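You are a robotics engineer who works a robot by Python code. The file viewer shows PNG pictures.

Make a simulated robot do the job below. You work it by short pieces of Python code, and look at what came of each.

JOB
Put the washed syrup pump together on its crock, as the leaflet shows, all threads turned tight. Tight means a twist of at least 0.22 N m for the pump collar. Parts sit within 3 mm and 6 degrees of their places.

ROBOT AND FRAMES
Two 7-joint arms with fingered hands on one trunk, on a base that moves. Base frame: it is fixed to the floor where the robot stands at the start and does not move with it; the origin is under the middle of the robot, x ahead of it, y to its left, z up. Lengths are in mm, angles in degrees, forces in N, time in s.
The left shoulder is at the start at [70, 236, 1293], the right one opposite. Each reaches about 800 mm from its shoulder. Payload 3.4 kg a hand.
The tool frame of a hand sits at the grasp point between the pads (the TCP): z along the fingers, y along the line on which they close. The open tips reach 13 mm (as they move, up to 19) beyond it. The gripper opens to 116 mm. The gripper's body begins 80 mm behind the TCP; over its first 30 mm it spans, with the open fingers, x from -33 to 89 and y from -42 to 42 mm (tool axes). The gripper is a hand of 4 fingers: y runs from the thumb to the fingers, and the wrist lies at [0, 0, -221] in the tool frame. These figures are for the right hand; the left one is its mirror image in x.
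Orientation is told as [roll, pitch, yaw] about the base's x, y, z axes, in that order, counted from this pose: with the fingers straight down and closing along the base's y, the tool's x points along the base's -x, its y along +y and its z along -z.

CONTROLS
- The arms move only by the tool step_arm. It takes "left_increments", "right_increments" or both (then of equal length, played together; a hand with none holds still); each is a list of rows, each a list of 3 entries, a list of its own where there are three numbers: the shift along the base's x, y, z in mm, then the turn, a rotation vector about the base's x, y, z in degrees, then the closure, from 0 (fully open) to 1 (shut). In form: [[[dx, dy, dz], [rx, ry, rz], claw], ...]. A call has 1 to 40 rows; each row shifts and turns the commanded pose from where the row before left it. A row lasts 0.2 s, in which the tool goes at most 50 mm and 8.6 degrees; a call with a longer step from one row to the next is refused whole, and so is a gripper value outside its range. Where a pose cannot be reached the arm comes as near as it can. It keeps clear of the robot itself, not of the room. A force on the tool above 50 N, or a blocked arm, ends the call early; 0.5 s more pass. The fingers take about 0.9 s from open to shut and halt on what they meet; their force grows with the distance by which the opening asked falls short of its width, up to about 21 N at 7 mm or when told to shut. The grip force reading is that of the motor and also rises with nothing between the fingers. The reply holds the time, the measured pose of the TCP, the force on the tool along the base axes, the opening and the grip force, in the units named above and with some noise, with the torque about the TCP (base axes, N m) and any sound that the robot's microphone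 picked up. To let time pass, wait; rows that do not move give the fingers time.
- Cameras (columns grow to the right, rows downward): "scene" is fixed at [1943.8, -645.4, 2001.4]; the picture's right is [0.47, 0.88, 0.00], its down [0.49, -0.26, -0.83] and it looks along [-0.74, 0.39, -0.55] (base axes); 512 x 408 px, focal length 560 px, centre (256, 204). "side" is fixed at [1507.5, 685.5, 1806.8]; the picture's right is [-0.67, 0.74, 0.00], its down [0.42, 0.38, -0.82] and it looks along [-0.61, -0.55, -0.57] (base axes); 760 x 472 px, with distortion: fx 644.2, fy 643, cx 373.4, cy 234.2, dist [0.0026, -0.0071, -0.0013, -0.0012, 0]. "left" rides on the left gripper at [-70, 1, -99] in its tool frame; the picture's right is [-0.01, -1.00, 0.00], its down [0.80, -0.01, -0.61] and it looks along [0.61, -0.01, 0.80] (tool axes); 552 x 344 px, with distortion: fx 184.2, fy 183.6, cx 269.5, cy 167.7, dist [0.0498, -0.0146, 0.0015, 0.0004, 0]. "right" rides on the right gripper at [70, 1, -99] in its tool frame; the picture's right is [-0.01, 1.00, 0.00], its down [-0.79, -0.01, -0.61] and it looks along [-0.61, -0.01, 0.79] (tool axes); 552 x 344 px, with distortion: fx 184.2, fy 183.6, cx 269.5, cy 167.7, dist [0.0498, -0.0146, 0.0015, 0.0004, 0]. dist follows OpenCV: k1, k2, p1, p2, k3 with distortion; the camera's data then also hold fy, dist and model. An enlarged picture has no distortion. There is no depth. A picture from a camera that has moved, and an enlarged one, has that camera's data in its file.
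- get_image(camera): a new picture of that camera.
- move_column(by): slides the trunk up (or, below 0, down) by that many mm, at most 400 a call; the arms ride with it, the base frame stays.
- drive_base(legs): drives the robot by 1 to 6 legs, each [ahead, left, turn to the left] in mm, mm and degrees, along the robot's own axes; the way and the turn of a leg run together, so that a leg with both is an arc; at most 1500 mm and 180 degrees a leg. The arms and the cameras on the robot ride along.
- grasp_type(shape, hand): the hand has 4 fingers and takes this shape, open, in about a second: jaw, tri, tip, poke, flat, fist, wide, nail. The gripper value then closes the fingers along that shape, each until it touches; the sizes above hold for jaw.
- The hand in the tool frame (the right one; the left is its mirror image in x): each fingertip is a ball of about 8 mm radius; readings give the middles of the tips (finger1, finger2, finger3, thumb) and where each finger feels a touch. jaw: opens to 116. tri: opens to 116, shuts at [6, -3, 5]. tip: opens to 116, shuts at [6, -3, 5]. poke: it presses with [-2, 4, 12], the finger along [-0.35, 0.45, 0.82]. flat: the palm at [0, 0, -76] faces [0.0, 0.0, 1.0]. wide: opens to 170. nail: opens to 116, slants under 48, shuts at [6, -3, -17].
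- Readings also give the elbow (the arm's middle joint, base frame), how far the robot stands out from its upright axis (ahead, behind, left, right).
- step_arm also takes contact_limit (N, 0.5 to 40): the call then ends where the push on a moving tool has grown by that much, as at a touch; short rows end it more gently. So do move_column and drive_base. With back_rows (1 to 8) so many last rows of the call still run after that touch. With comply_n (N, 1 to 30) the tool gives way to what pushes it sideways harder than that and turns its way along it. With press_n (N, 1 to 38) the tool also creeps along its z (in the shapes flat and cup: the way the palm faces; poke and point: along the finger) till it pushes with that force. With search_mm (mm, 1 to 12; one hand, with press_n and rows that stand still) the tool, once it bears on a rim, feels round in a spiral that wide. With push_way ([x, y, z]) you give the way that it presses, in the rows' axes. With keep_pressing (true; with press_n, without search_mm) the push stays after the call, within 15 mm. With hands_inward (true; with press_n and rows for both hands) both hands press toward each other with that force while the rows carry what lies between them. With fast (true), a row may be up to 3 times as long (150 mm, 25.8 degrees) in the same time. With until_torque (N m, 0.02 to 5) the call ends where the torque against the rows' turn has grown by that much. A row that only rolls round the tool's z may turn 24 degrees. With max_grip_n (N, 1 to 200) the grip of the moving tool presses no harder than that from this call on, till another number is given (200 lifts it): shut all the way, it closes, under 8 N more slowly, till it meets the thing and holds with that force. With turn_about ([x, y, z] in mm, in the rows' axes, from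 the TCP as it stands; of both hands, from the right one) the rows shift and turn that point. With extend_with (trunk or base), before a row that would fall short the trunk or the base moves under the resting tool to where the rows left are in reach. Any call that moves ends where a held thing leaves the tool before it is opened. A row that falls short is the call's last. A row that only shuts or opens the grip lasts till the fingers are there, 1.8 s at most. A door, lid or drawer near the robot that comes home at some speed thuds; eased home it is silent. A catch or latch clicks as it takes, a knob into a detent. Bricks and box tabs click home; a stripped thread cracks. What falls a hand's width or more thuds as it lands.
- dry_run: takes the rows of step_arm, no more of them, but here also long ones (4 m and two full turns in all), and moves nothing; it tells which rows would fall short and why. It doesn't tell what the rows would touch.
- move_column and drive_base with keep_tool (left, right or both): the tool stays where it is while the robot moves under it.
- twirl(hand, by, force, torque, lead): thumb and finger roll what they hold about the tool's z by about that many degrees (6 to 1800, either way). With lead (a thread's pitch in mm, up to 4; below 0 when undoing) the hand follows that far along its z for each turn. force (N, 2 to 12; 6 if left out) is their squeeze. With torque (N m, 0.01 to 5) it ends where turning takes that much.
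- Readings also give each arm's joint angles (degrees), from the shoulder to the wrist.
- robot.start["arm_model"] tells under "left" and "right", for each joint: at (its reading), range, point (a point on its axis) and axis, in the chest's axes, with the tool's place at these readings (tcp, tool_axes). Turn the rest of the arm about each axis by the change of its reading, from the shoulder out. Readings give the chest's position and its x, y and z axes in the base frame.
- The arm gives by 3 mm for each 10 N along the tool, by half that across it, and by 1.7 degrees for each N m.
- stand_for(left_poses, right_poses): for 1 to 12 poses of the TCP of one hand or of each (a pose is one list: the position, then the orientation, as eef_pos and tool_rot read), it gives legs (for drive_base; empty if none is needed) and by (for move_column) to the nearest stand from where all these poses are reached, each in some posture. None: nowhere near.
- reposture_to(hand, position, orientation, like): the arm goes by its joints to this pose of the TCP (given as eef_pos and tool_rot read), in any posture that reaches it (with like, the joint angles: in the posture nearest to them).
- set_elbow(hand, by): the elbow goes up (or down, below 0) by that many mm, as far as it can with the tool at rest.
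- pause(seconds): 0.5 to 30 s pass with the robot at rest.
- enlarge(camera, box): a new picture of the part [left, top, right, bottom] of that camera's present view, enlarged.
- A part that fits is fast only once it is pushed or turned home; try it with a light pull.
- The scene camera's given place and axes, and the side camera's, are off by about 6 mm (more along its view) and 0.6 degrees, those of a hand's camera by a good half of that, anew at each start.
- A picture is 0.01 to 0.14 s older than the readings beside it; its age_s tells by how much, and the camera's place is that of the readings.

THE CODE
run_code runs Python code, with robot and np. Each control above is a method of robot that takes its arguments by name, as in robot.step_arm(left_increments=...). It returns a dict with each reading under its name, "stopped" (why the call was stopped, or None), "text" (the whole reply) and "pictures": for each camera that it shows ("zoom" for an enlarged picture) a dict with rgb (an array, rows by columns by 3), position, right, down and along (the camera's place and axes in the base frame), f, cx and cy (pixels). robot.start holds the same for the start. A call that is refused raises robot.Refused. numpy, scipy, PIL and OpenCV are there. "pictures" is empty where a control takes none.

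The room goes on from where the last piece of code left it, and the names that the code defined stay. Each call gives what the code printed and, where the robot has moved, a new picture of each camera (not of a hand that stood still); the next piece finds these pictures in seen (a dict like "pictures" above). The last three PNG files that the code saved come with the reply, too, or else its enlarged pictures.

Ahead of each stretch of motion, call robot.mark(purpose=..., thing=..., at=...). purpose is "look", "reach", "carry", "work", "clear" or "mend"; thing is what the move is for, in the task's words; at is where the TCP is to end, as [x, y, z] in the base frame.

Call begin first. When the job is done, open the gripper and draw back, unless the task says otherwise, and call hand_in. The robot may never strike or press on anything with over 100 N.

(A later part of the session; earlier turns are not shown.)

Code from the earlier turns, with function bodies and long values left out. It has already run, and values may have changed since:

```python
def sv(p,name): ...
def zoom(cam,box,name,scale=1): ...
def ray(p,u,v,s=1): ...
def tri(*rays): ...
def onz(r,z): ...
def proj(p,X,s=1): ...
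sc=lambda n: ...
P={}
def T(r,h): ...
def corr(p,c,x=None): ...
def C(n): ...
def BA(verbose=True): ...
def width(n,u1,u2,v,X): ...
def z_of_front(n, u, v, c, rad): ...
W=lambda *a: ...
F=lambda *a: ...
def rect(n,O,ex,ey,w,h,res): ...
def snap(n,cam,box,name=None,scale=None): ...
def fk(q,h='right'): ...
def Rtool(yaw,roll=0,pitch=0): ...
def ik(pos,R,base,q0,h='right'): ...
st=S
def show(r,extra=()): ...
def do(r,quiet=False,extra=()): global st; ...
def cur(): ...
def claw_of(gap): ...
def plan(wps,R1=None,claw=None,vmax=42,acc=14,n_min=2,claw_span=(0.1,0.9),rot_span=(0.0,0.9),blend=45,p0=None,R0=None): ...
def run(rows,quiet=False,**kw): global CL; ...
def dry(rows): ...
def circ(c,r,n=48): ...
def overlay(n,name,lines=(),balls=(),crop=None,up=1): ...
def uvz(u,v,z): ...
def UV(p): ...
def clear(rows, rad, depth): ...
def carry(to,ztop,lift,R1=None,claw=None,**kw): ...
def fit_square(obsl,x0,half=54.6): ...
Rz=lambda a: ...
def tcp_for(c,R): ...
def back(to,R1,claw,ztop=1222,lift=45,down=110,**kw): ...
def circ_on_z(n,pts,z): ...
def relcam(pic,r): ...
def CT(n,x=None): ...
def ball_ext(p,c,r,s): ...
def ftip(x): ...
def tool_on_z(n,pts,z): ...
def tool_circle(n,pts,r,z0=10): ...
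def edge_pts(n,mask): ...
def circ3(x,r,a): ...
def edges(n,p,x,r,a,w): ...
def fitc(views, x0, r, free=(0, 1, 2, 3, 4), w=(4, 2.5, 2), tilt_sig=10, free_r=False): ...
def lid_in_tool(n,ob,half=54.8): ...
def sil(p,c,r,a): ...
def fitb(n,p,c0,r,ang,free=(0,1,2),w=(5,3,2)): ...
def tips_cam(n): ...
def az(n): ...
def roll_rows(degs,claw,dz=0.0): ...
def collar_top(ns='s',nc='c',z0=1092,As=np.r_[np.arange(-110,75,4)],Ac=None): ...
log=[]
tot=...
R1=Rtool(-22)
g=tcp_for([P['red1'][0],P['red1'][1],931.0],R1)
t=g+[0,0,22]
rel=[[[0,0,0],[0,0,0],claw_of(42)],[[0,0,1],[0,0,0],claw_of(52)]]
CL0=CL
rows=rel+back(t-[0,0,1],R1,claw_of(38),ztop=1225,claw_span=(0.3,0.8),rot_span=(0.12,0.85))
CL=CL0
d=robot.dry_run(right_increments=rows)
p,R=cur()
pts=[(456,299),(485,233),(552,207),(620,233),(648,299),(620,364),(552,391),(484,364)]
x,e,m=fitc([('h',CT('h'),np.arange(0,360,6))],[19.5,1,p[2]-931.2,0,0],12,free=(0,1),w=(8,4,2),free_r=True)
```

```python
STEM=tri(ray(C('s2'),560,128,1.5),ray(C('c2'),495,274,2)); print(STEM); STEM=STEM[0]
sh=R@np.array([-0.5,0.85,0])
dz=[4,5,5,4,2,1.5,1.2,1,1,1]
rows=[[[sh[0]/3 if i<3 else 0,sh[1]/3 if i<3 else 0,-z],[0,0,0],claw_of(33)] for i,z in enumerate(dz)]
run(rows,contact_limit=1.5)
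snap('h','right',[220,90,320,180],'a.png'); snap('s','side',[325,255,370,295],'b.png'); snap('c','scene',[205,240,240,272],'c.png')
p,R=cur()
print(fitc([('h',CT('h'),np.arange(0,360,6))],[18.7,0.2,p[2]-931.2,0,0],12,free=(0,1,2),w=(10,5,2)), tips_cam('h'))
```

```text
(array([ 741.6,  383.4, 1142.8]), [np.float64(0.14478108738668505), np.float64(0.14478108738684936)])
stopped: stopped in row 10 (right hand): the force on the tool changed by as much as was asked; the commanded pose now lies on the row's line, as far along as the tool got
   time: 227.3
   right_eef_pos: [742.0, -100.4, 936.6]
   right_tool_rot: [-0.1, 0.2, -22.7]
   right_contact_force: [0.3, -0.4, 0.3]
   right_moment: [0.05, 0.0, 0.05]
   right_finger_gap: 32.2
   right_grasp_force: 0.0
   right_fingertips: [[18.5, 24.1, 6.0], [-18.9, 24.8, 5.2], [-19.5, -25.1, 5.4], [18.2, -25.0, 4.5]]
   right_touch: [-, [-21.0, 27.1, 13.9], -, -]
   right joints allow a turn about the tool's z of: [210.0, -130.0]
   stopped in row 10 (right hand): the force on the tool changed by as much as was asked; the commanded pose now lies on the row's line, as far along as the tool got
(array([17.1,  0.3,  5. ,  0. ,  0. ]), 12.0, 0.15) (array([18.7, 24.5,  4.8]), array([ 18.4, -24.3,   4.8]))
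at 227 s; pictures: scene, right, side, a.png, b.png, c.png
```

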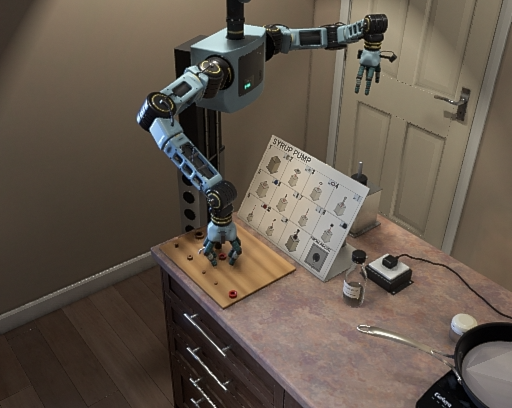

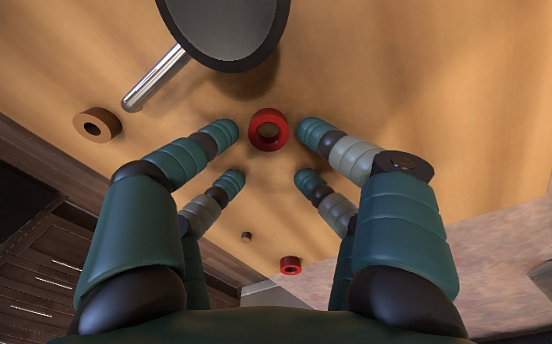

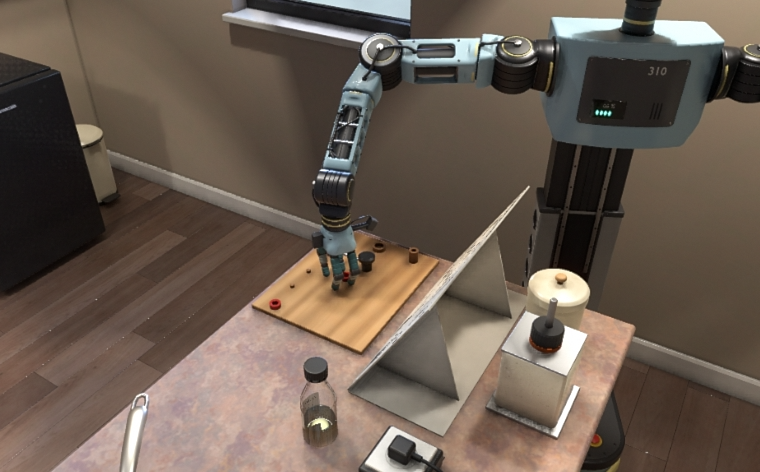

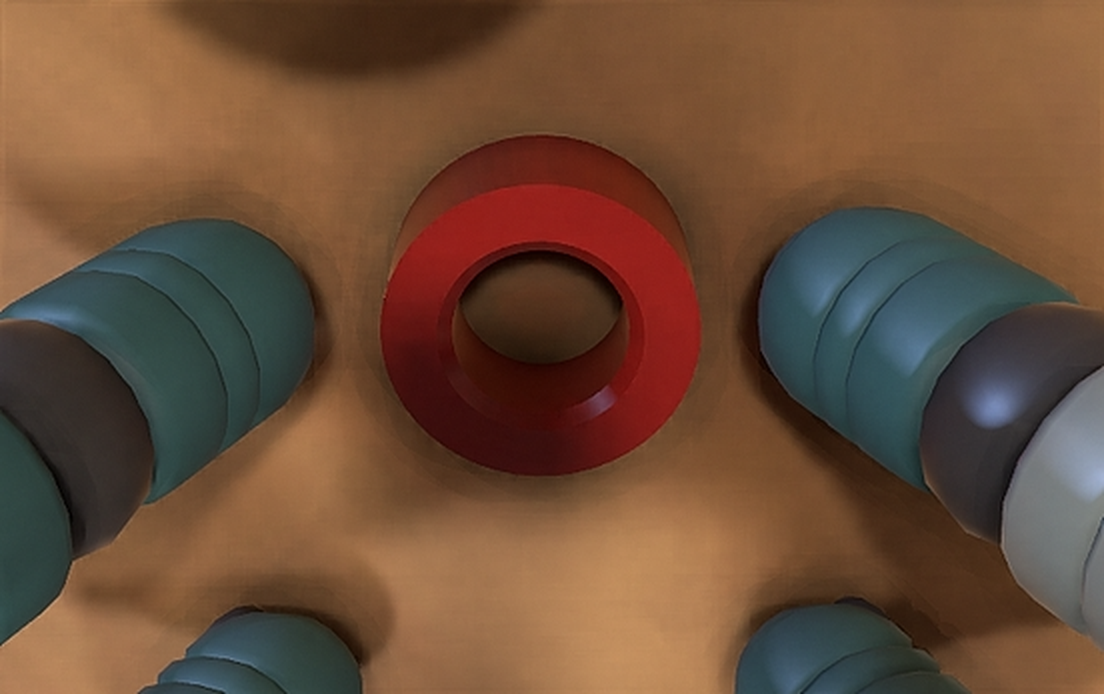

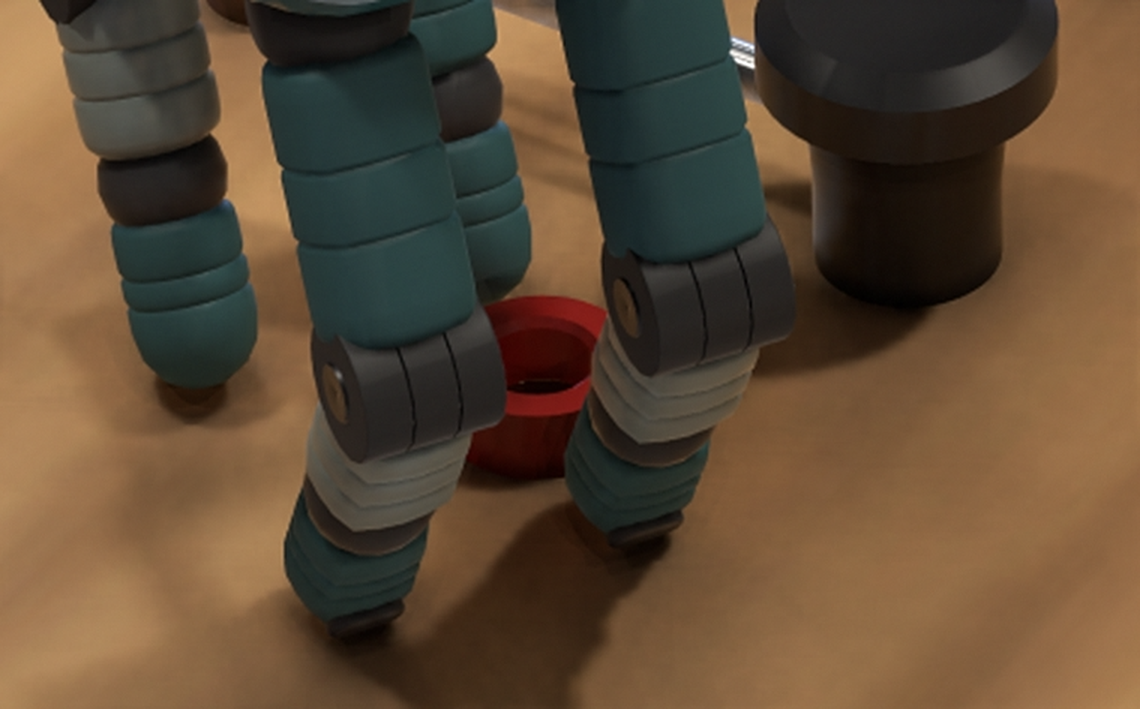

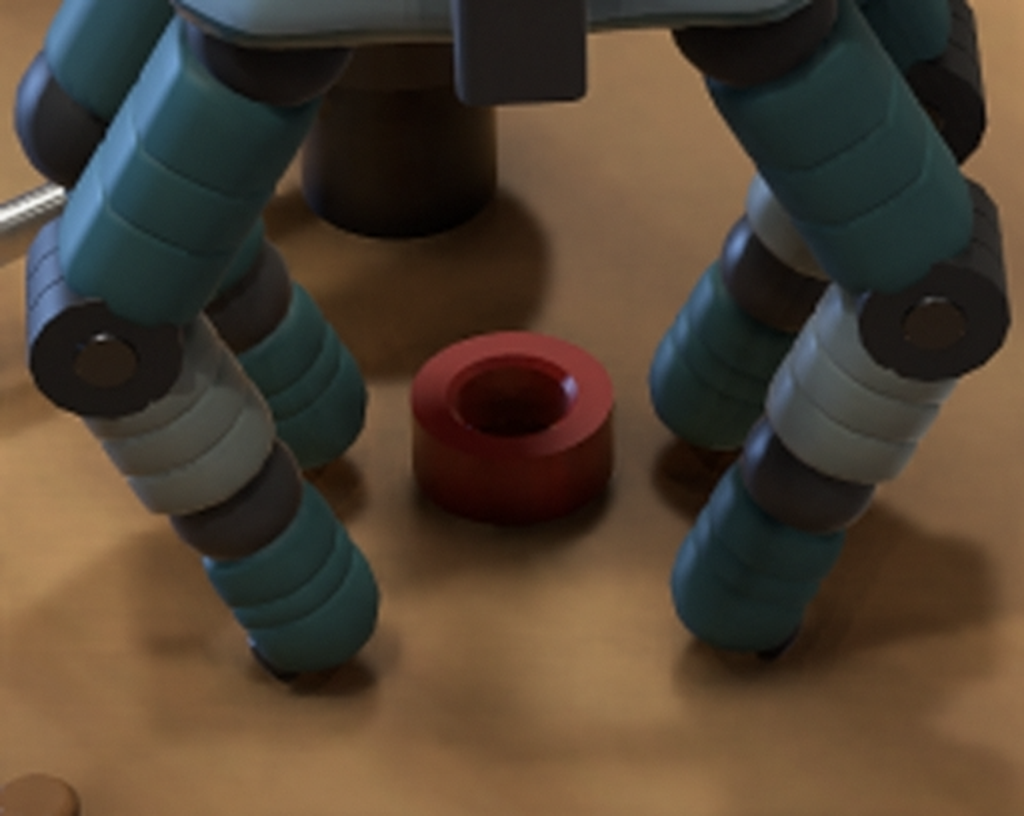

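```python
sh=R@np.array([-1.4,0.1,0])
rows=[[[sh[0],sh[1],0],[0,0,0],claw_of(28)],[[0,0,-0.5],[0,0,0],claw_of(20.5)]]+[[[0,0,0],[0,0,0],claw_of(20.5)]]*4
run(rows,max_grip_n=3)
snap('h','right',[220,90,320,180],'a.png'); snap('c','scene',[205,240,240,272],'c.png')
p,R=cur()
print(fitc([('h',CT('h'),np.r_[np.arange(-60,60,5),np.arange(120,240,5)])],[18.5,0.2,4.5,0,0],12,free=(0,1),w=(10,5,2)), tips_cam('h'))
```

```text
stopped: None
   time: 229.4
   right_eef_pos: [743.3, -99.6, 936.5]
   right_tool_rot: [-0.1, 0.2, -22.7]
   right_contact_force: [0.2, 0.9, -0.1]
   right_mean force: [0.09, 0.23, 0.25]
   right_moment: [0.0, 0.01, 0.01]
   right_finger_gap: 19.9
   right_grasp_force: 0.5
   right_fingertips: [[18.3, 18.1, 5.3], [-19.3, 15.0, 3.8], [-18.7, -15.6, 4.3], [17.9, -18.6, 5.3]]
   right_touch: [[18.4, 11.5, 4.9], -, -, [17.7, -12.2, 4.8]]
   right joints allow a turn about the tool's z of: [210.0, -130.0]
(array([18.7, -0.3,  4.5,  0. ,  0. ]), 12.0, 0.33) (array([18.7, 18.3,  4.8]), array([ 18.3, -19.1,   4.8]))
at 229 s; pictures: scene, right, side, a.png, c.png
```

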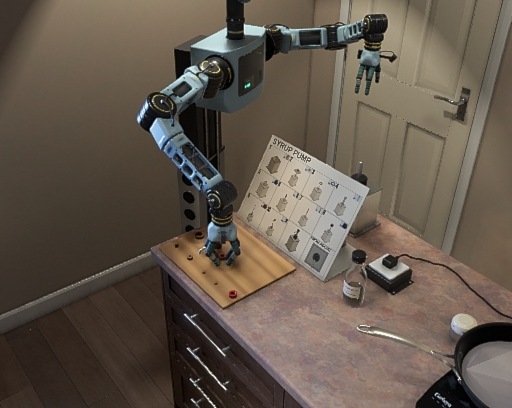

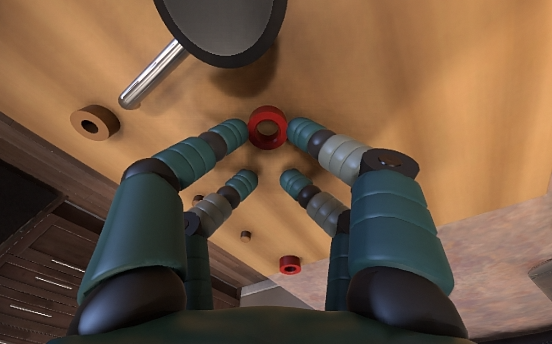

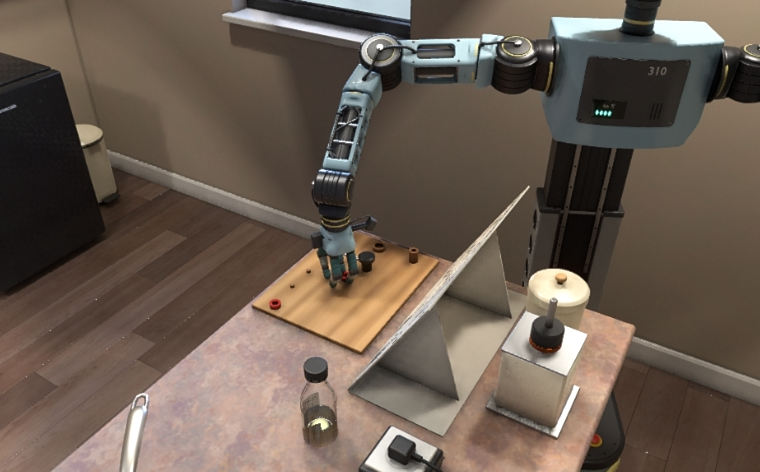

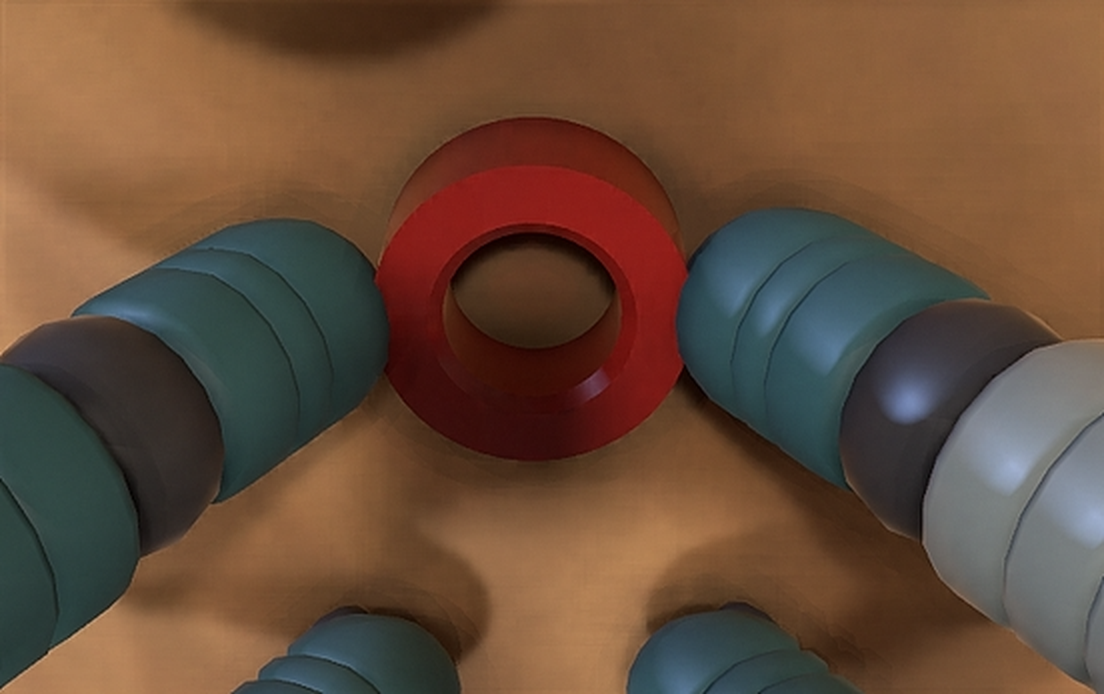

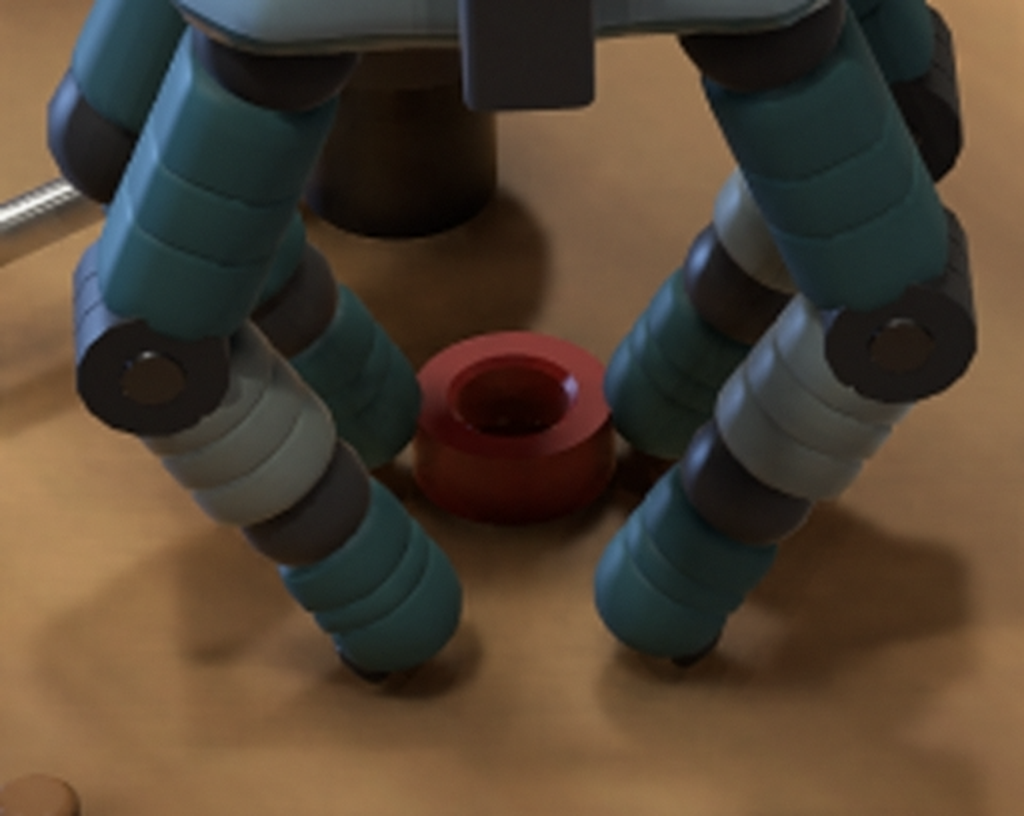

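```python
run([[[0,0,0],[0,0,0],claw_of(17.2)]]*3,max_grip_n=2.5)
snap('h','right',[220,90,320,180],'a.png'); snap('c','scene',[205,240,240,272],'c.png')
```

```text
stopped: None
   time: 230.2
   right_eef_pos: [743.3, -99.6, 936.3]
   right_tool_rot: [-0.1, 0.2, -22.7]
   right_contact_force: [-0.6, -1.4, 0.3]
   right_mean force: [-0.15, 0.15, 0.3]
   right_moment: [0.01, -0.03, -0.01]
   right_finger_gap: 20.9
   right_grasp_force: 2.3
   right_fingertips: [[19.0, 16.8, 4.1], [-19.1, 13.0, 3.2], [-19.3, -14.1, 3.1], [17.5, -19.8, 4.2]]
   right_touch: [[18.5, 10.7, 4.3], -, -, [17.6, -12.0, 3.8]]
   right joints allow a turn about the tool's z of: [210.0, -130.0]
at 230 s; pictures: scene, side, a.png, c.png
```

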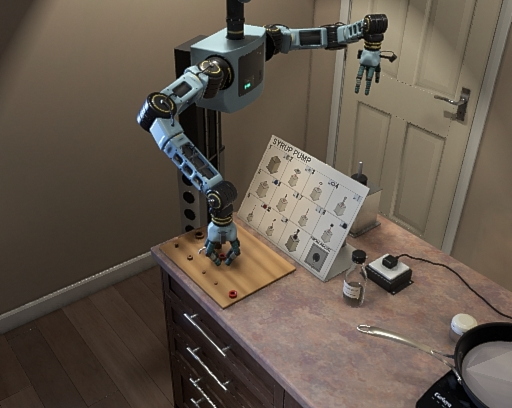

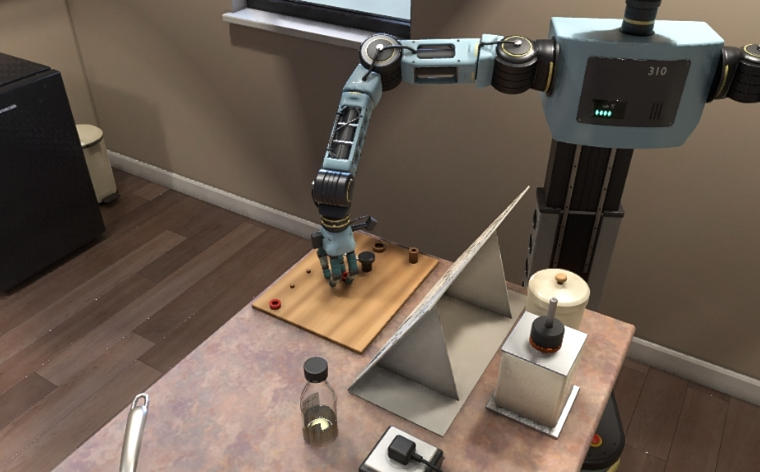

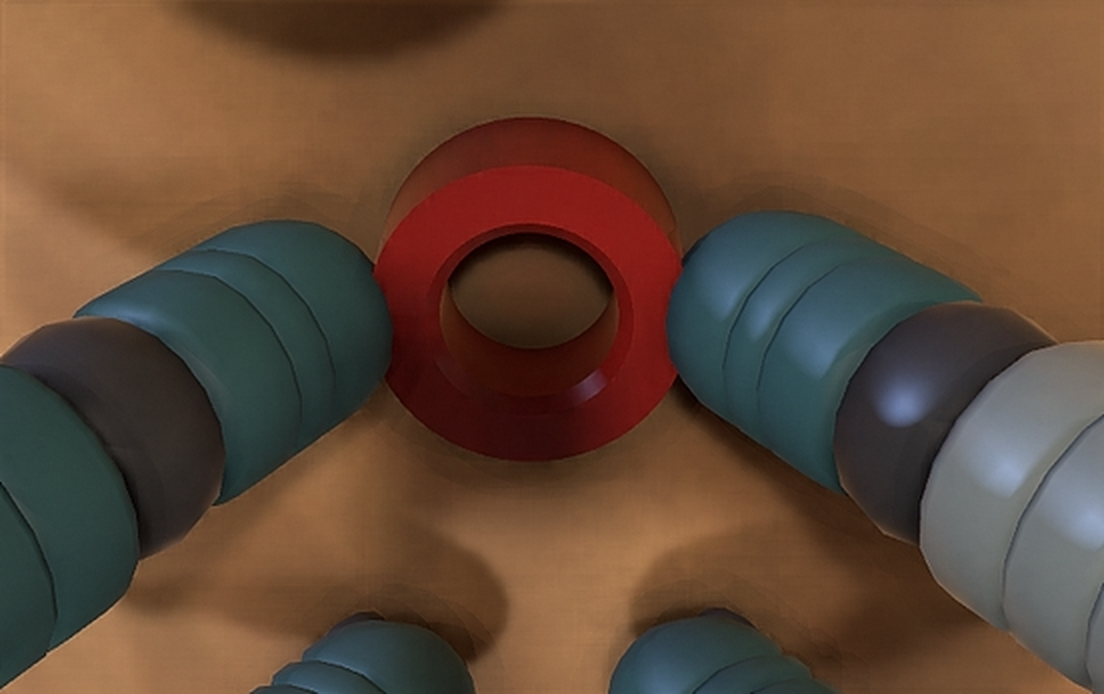

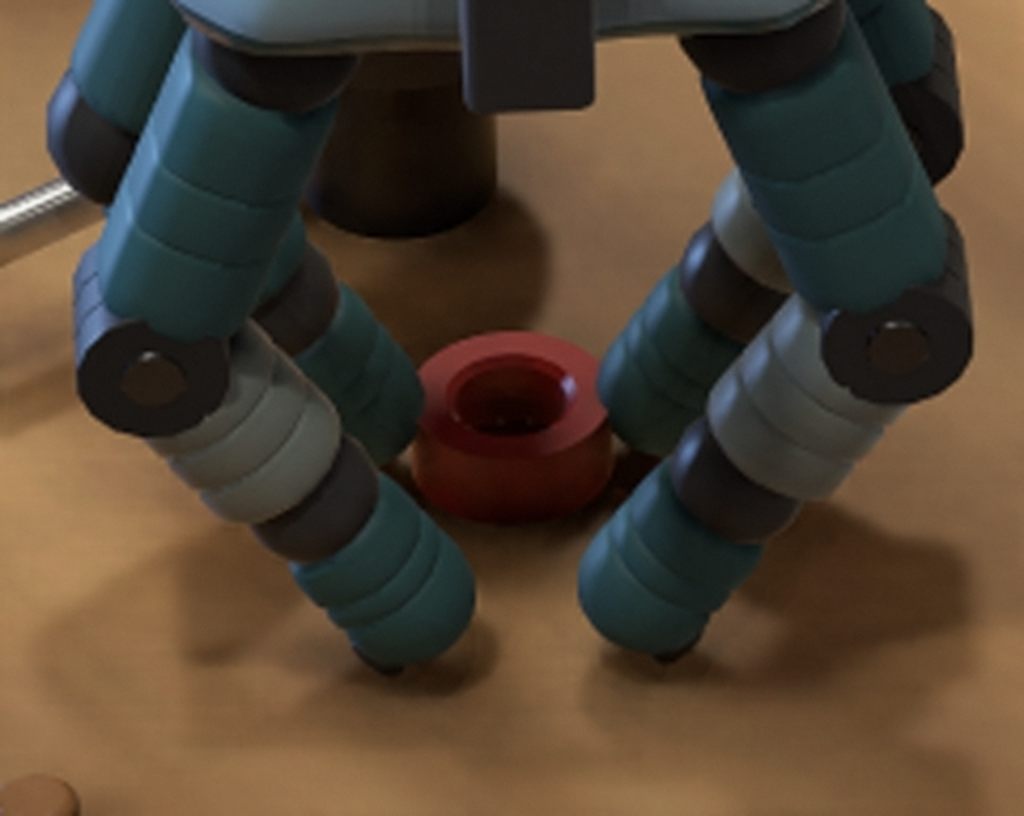

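```python
R1=Rtool(-22)
tr=np.array([STEM[0],STEM[1],STEM[2]+7])-R1@np.array([18.6,-0.5,14.5]); print(tr)
robot.mark(purpose='carry',thing='red ring',at=[float(tr[0]),float(tr[1]),1102.])
run([[[0,0,z],[0,0,0],CL] for z in (2,4,6,5)])
snap('h1','right',[220,90,320,180],'a.png'); snap('c','scene',[205,235,240,267],'c.png')
```

```text
[ 759.   376.9 1164.3]
stopped: None
   time: 231.6
   right_eef_pos: [742.2, -100.6, 952.5]
   right_tool_rot: [-0.1, 0.2, -22.7]
   right_contact_force: [-0.5, -0.5, -0.9]
   right_moment: [0.0, 0.03, 0.0]
   right_finger_gap: 20.8
   right_grasp_force: 2.5
   right_fingertips: [[19.3, 18.3, 3.3], [-19.1, 13.0, 3.2], [-19.3, -14.1, 3.1], [17.5, -19.8, 4.2]]
   right_touch: [[18.8, 10.9, 4.8], -, -, [18.0, -12.6, 4.8]]
   right joints allow a turn about the tool's z of: [210.0, -130.0]
at 232 s; pictures: scene, right, side, a.png, c.png
```

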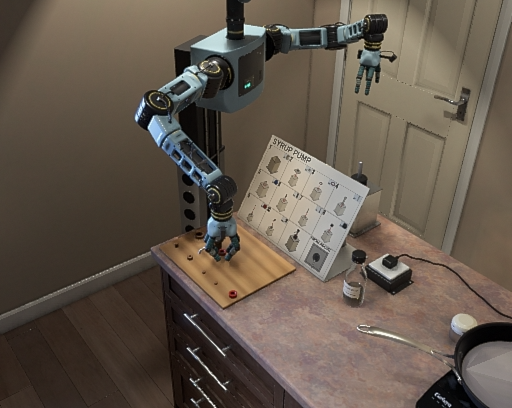

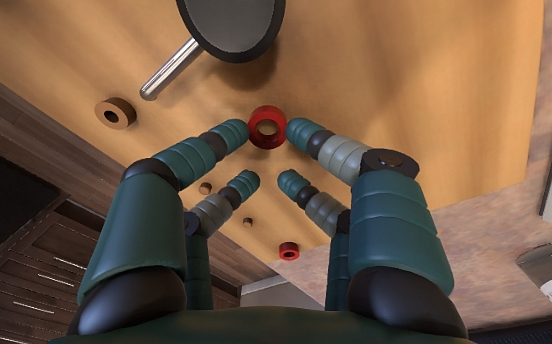

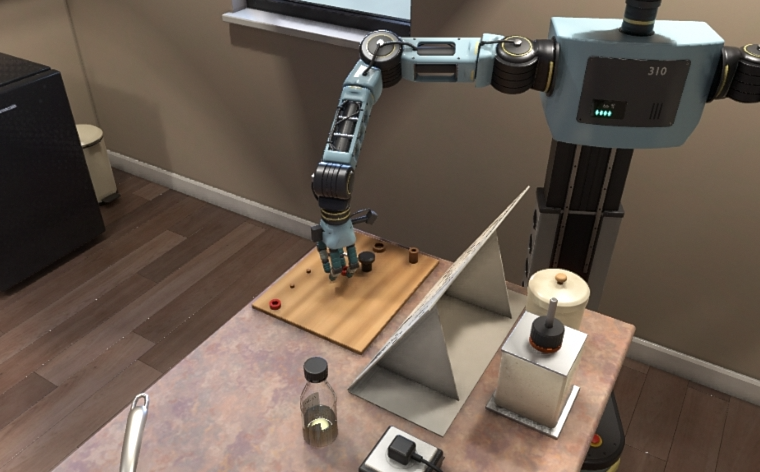

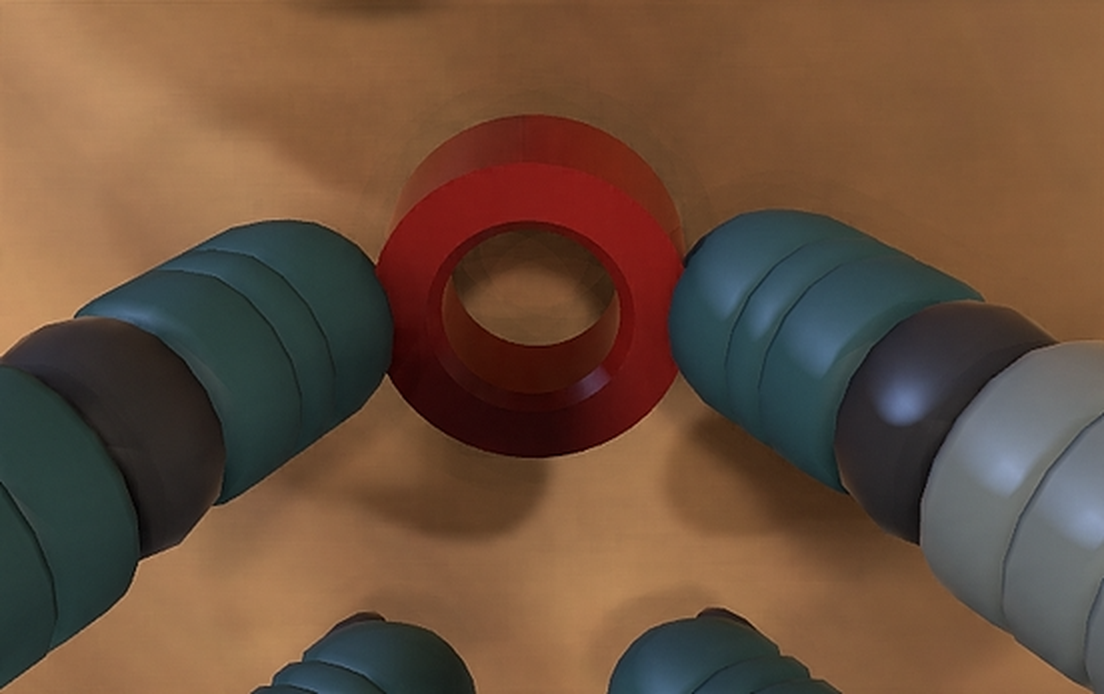

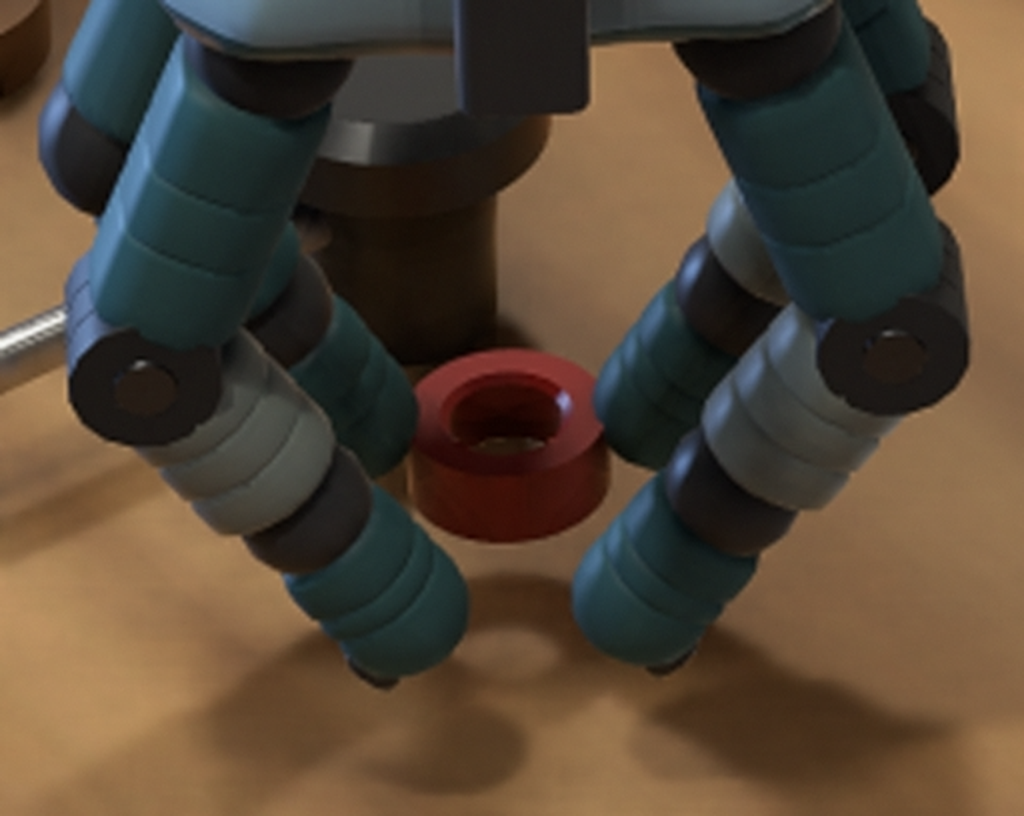

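```python
rows=carry(tr+[0,0,1],1225,110,R1,vmax=38,acc=10); d=robot.dry_run(right_increments=rows); print(len(rows),d['text'],clear(rows,45,15))
if 'every row is in reach' in d['text'] and clear(rows,45,15)>15:
    run(rows); print(st['right_joint angles'],st['right_elbow'])
    snap('h','right',[220,70,320,170],'a.png'); snap('s','side',[525,270,585,330],'b.png'); snap('c','scene',[345,140,380,180],'c.png')
```

```text
21 every row is in reach
right fingertips at the last pose, as now bent (base frame): [[749.0, 402.0, 1162.0], [782.0, 383.0, 1163.0], [772.0, 358.0, 1163.0], [736.0, 367.0, 1162.0]] 33.2
stopped: stopped in row 5 (right hand): the held thing left the tool; the commanded pose is now the measured one
   time: 233.0
   right_eef_pos: [741.5, -97.2, 1009.9]
   right_tool_rot: [-0.1, 0.3, -22.7]
   right_contact_force: [0.6, -0.4, 0.9]
   right_moment: [0.01, -0.02, 0.02]
   right_finger_gap: 17.2
   right_grasp_force: 2.6
   right_fingertips: [[18.1, 11.1, 4.3], [-19.1, 13.0, 3.2], [-19.2, -12.8, 2.3], [17.3, -14.5, 4.3]]
   right joints allow a turn about the tool's z of: [210.0, -130.0]
   stopped in row 5 (right hand): the held thing left the tool; the commanded pose is now the measured one
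[68.4, 101.9, -91.4, 94.5, 92.9, -67.4, -39.9] [479.6, -201.3, 1347.6]
at 233 s; pictures: scene, right, side, a.png, b.png, c.png
```

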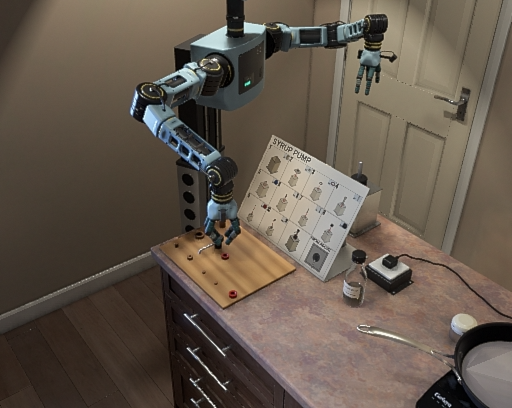

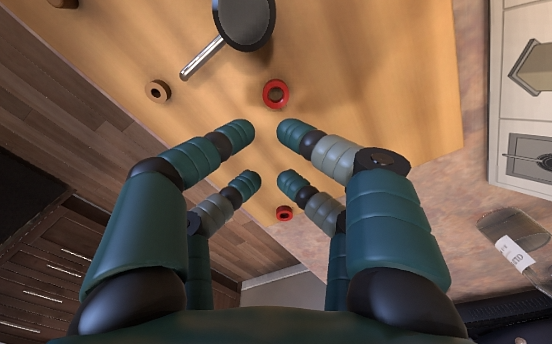

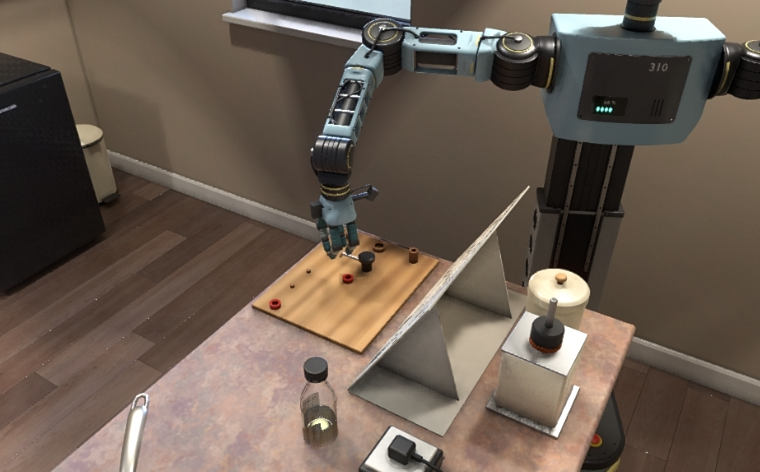

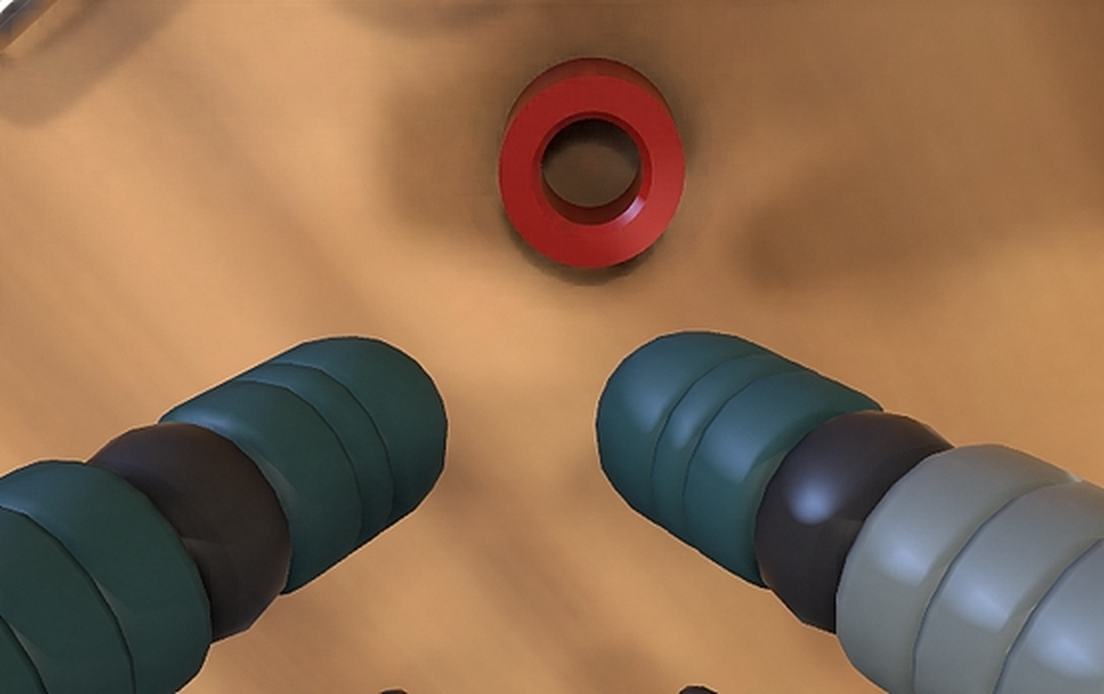

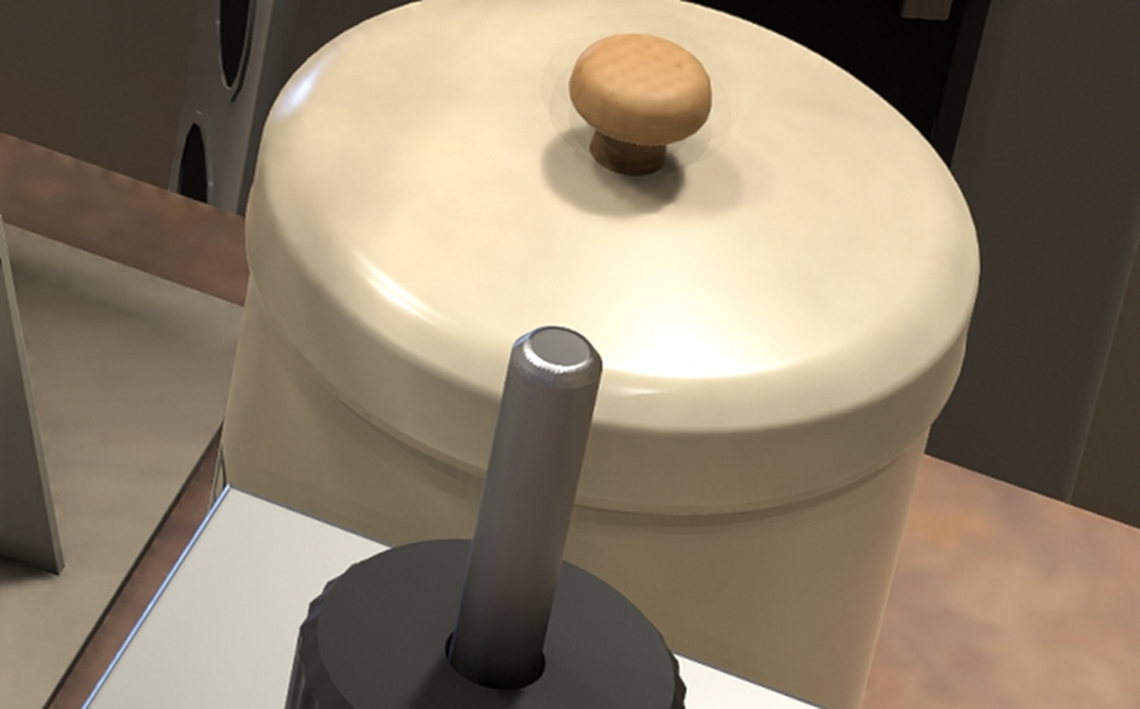

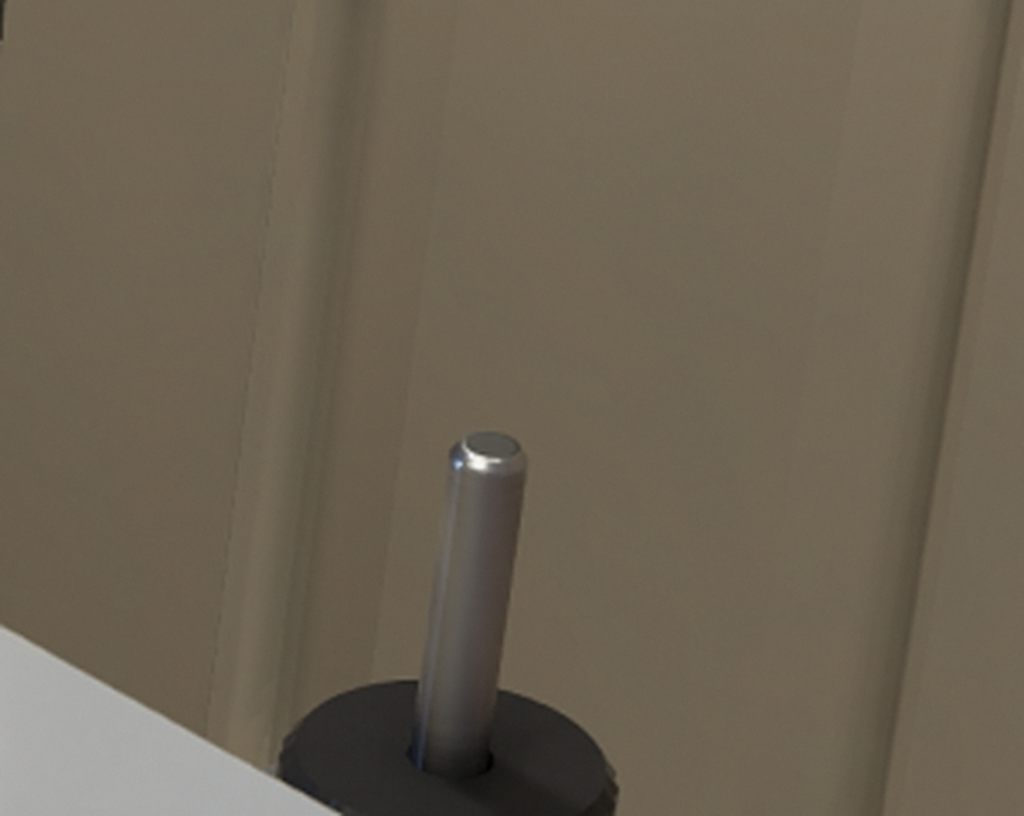

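```python
print([l for l in st['text'].split('\n') if not l.startswith(('left','right','chest'))])
p,R=cur()
x,e,m=fitc([('h',CT('h'),np.arange(0,360,6))],list(tool_on_z('h',[(591,171)],p[2]-931.2))+[0,0],12,free=(0,1),w=(6,4,2),free_r=True); print(x,e,m)
ring=p+R@x[:3]; print(ring)
snap('s','side',[325,255,370,295],'b.png'); snap('c','scene',[205,240,240,272],'c.png')
xw,e,m=fitc([('s',C('s'),np.arange(0,360,8)),('c',C('c'),np.arange(0,360,8))],list(ring)+[0,0],12,free=(0,1,2),w=(8,4,2)); print(xw,m)
P['red1']=xw[:3]
g=tcp_for([xw[0],xw[1],931],R)
robot.mark(purpose='mend',thing='red ring',at=[float(g[0]),float(g[1]),925.])
do(robot.grasp_type(shape='nail',hand='right')); CL=0.0
rows=plan([[g[0],g[1],962]],None,claw_of(35),vmax=12,acc=5,claw_span=(0,0.85))
run(rows,max_grip_n=5)
snap('h','right',[190,60,350,220],'a.png'); snap('s','side',[315,235,375,295],'b.png'); snap('c','scene',[200,225,245,270],'c.png')
```

```text
['time: 233.0', 'trunk travel left (down, up): [-846.0, 94.0]', 'robot x, y, heading: [150.3, 189.1, 35.5]', 'stands out: [574.0, 263.0, 497.0, 631.0]', 'stopped in row 5 (right hand): the held thing left the tool; the commanded pose is now the measured one']
[17.   6.  78.7  0.   0. ] 11.94 0.06
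[727.7 -85.  931.3]
[727.1 -84.1 931.2   0.    0. ] 0.12
stopped: None
   time: 233.9
   right_eef_pos: [741.4, -98.9, 1010.1]
   right_tool_rot: [-0.1, 0.3, -22.7]
   right_contact_force: [0.0, -0.7, 0.0]
   right_moment: [0.0, -0.02, 0.01]
   right_finger_gap: 115.6
   right_grasp_force: 0.1
   right_fingertips: [[19.4, 61.4, 6.6], [-19.0, 60.4, 6.6], [-18.9, -62.3, 6.3], [17.7, -64.2, 6.2]]
stopped: None
   time: 236.0
   right_eef_pos: [745.1, -90.2, 961.9]
   right_tool_rot: [-0.1, 0.3, -22.7]
   right_contact_force: [0.6, 0.6, 0.1]
   right_moment: [-0.03, -0.03, 0.0]
   right_finger_gap: 33.4
   right_grasp_force: 0.1
   right_fingertips: [[19.4, 25.8, -17.0], [-18.8, 24.4, -16.9], [-18.4, -24.7, -17.1], [19.1, -23.9, -17.0]]
   right joints allow a turn about the tool's z of: [210.0, -130.0]
at 236 s; pictures: scene, right, side, a.png, b.png, c.png
```

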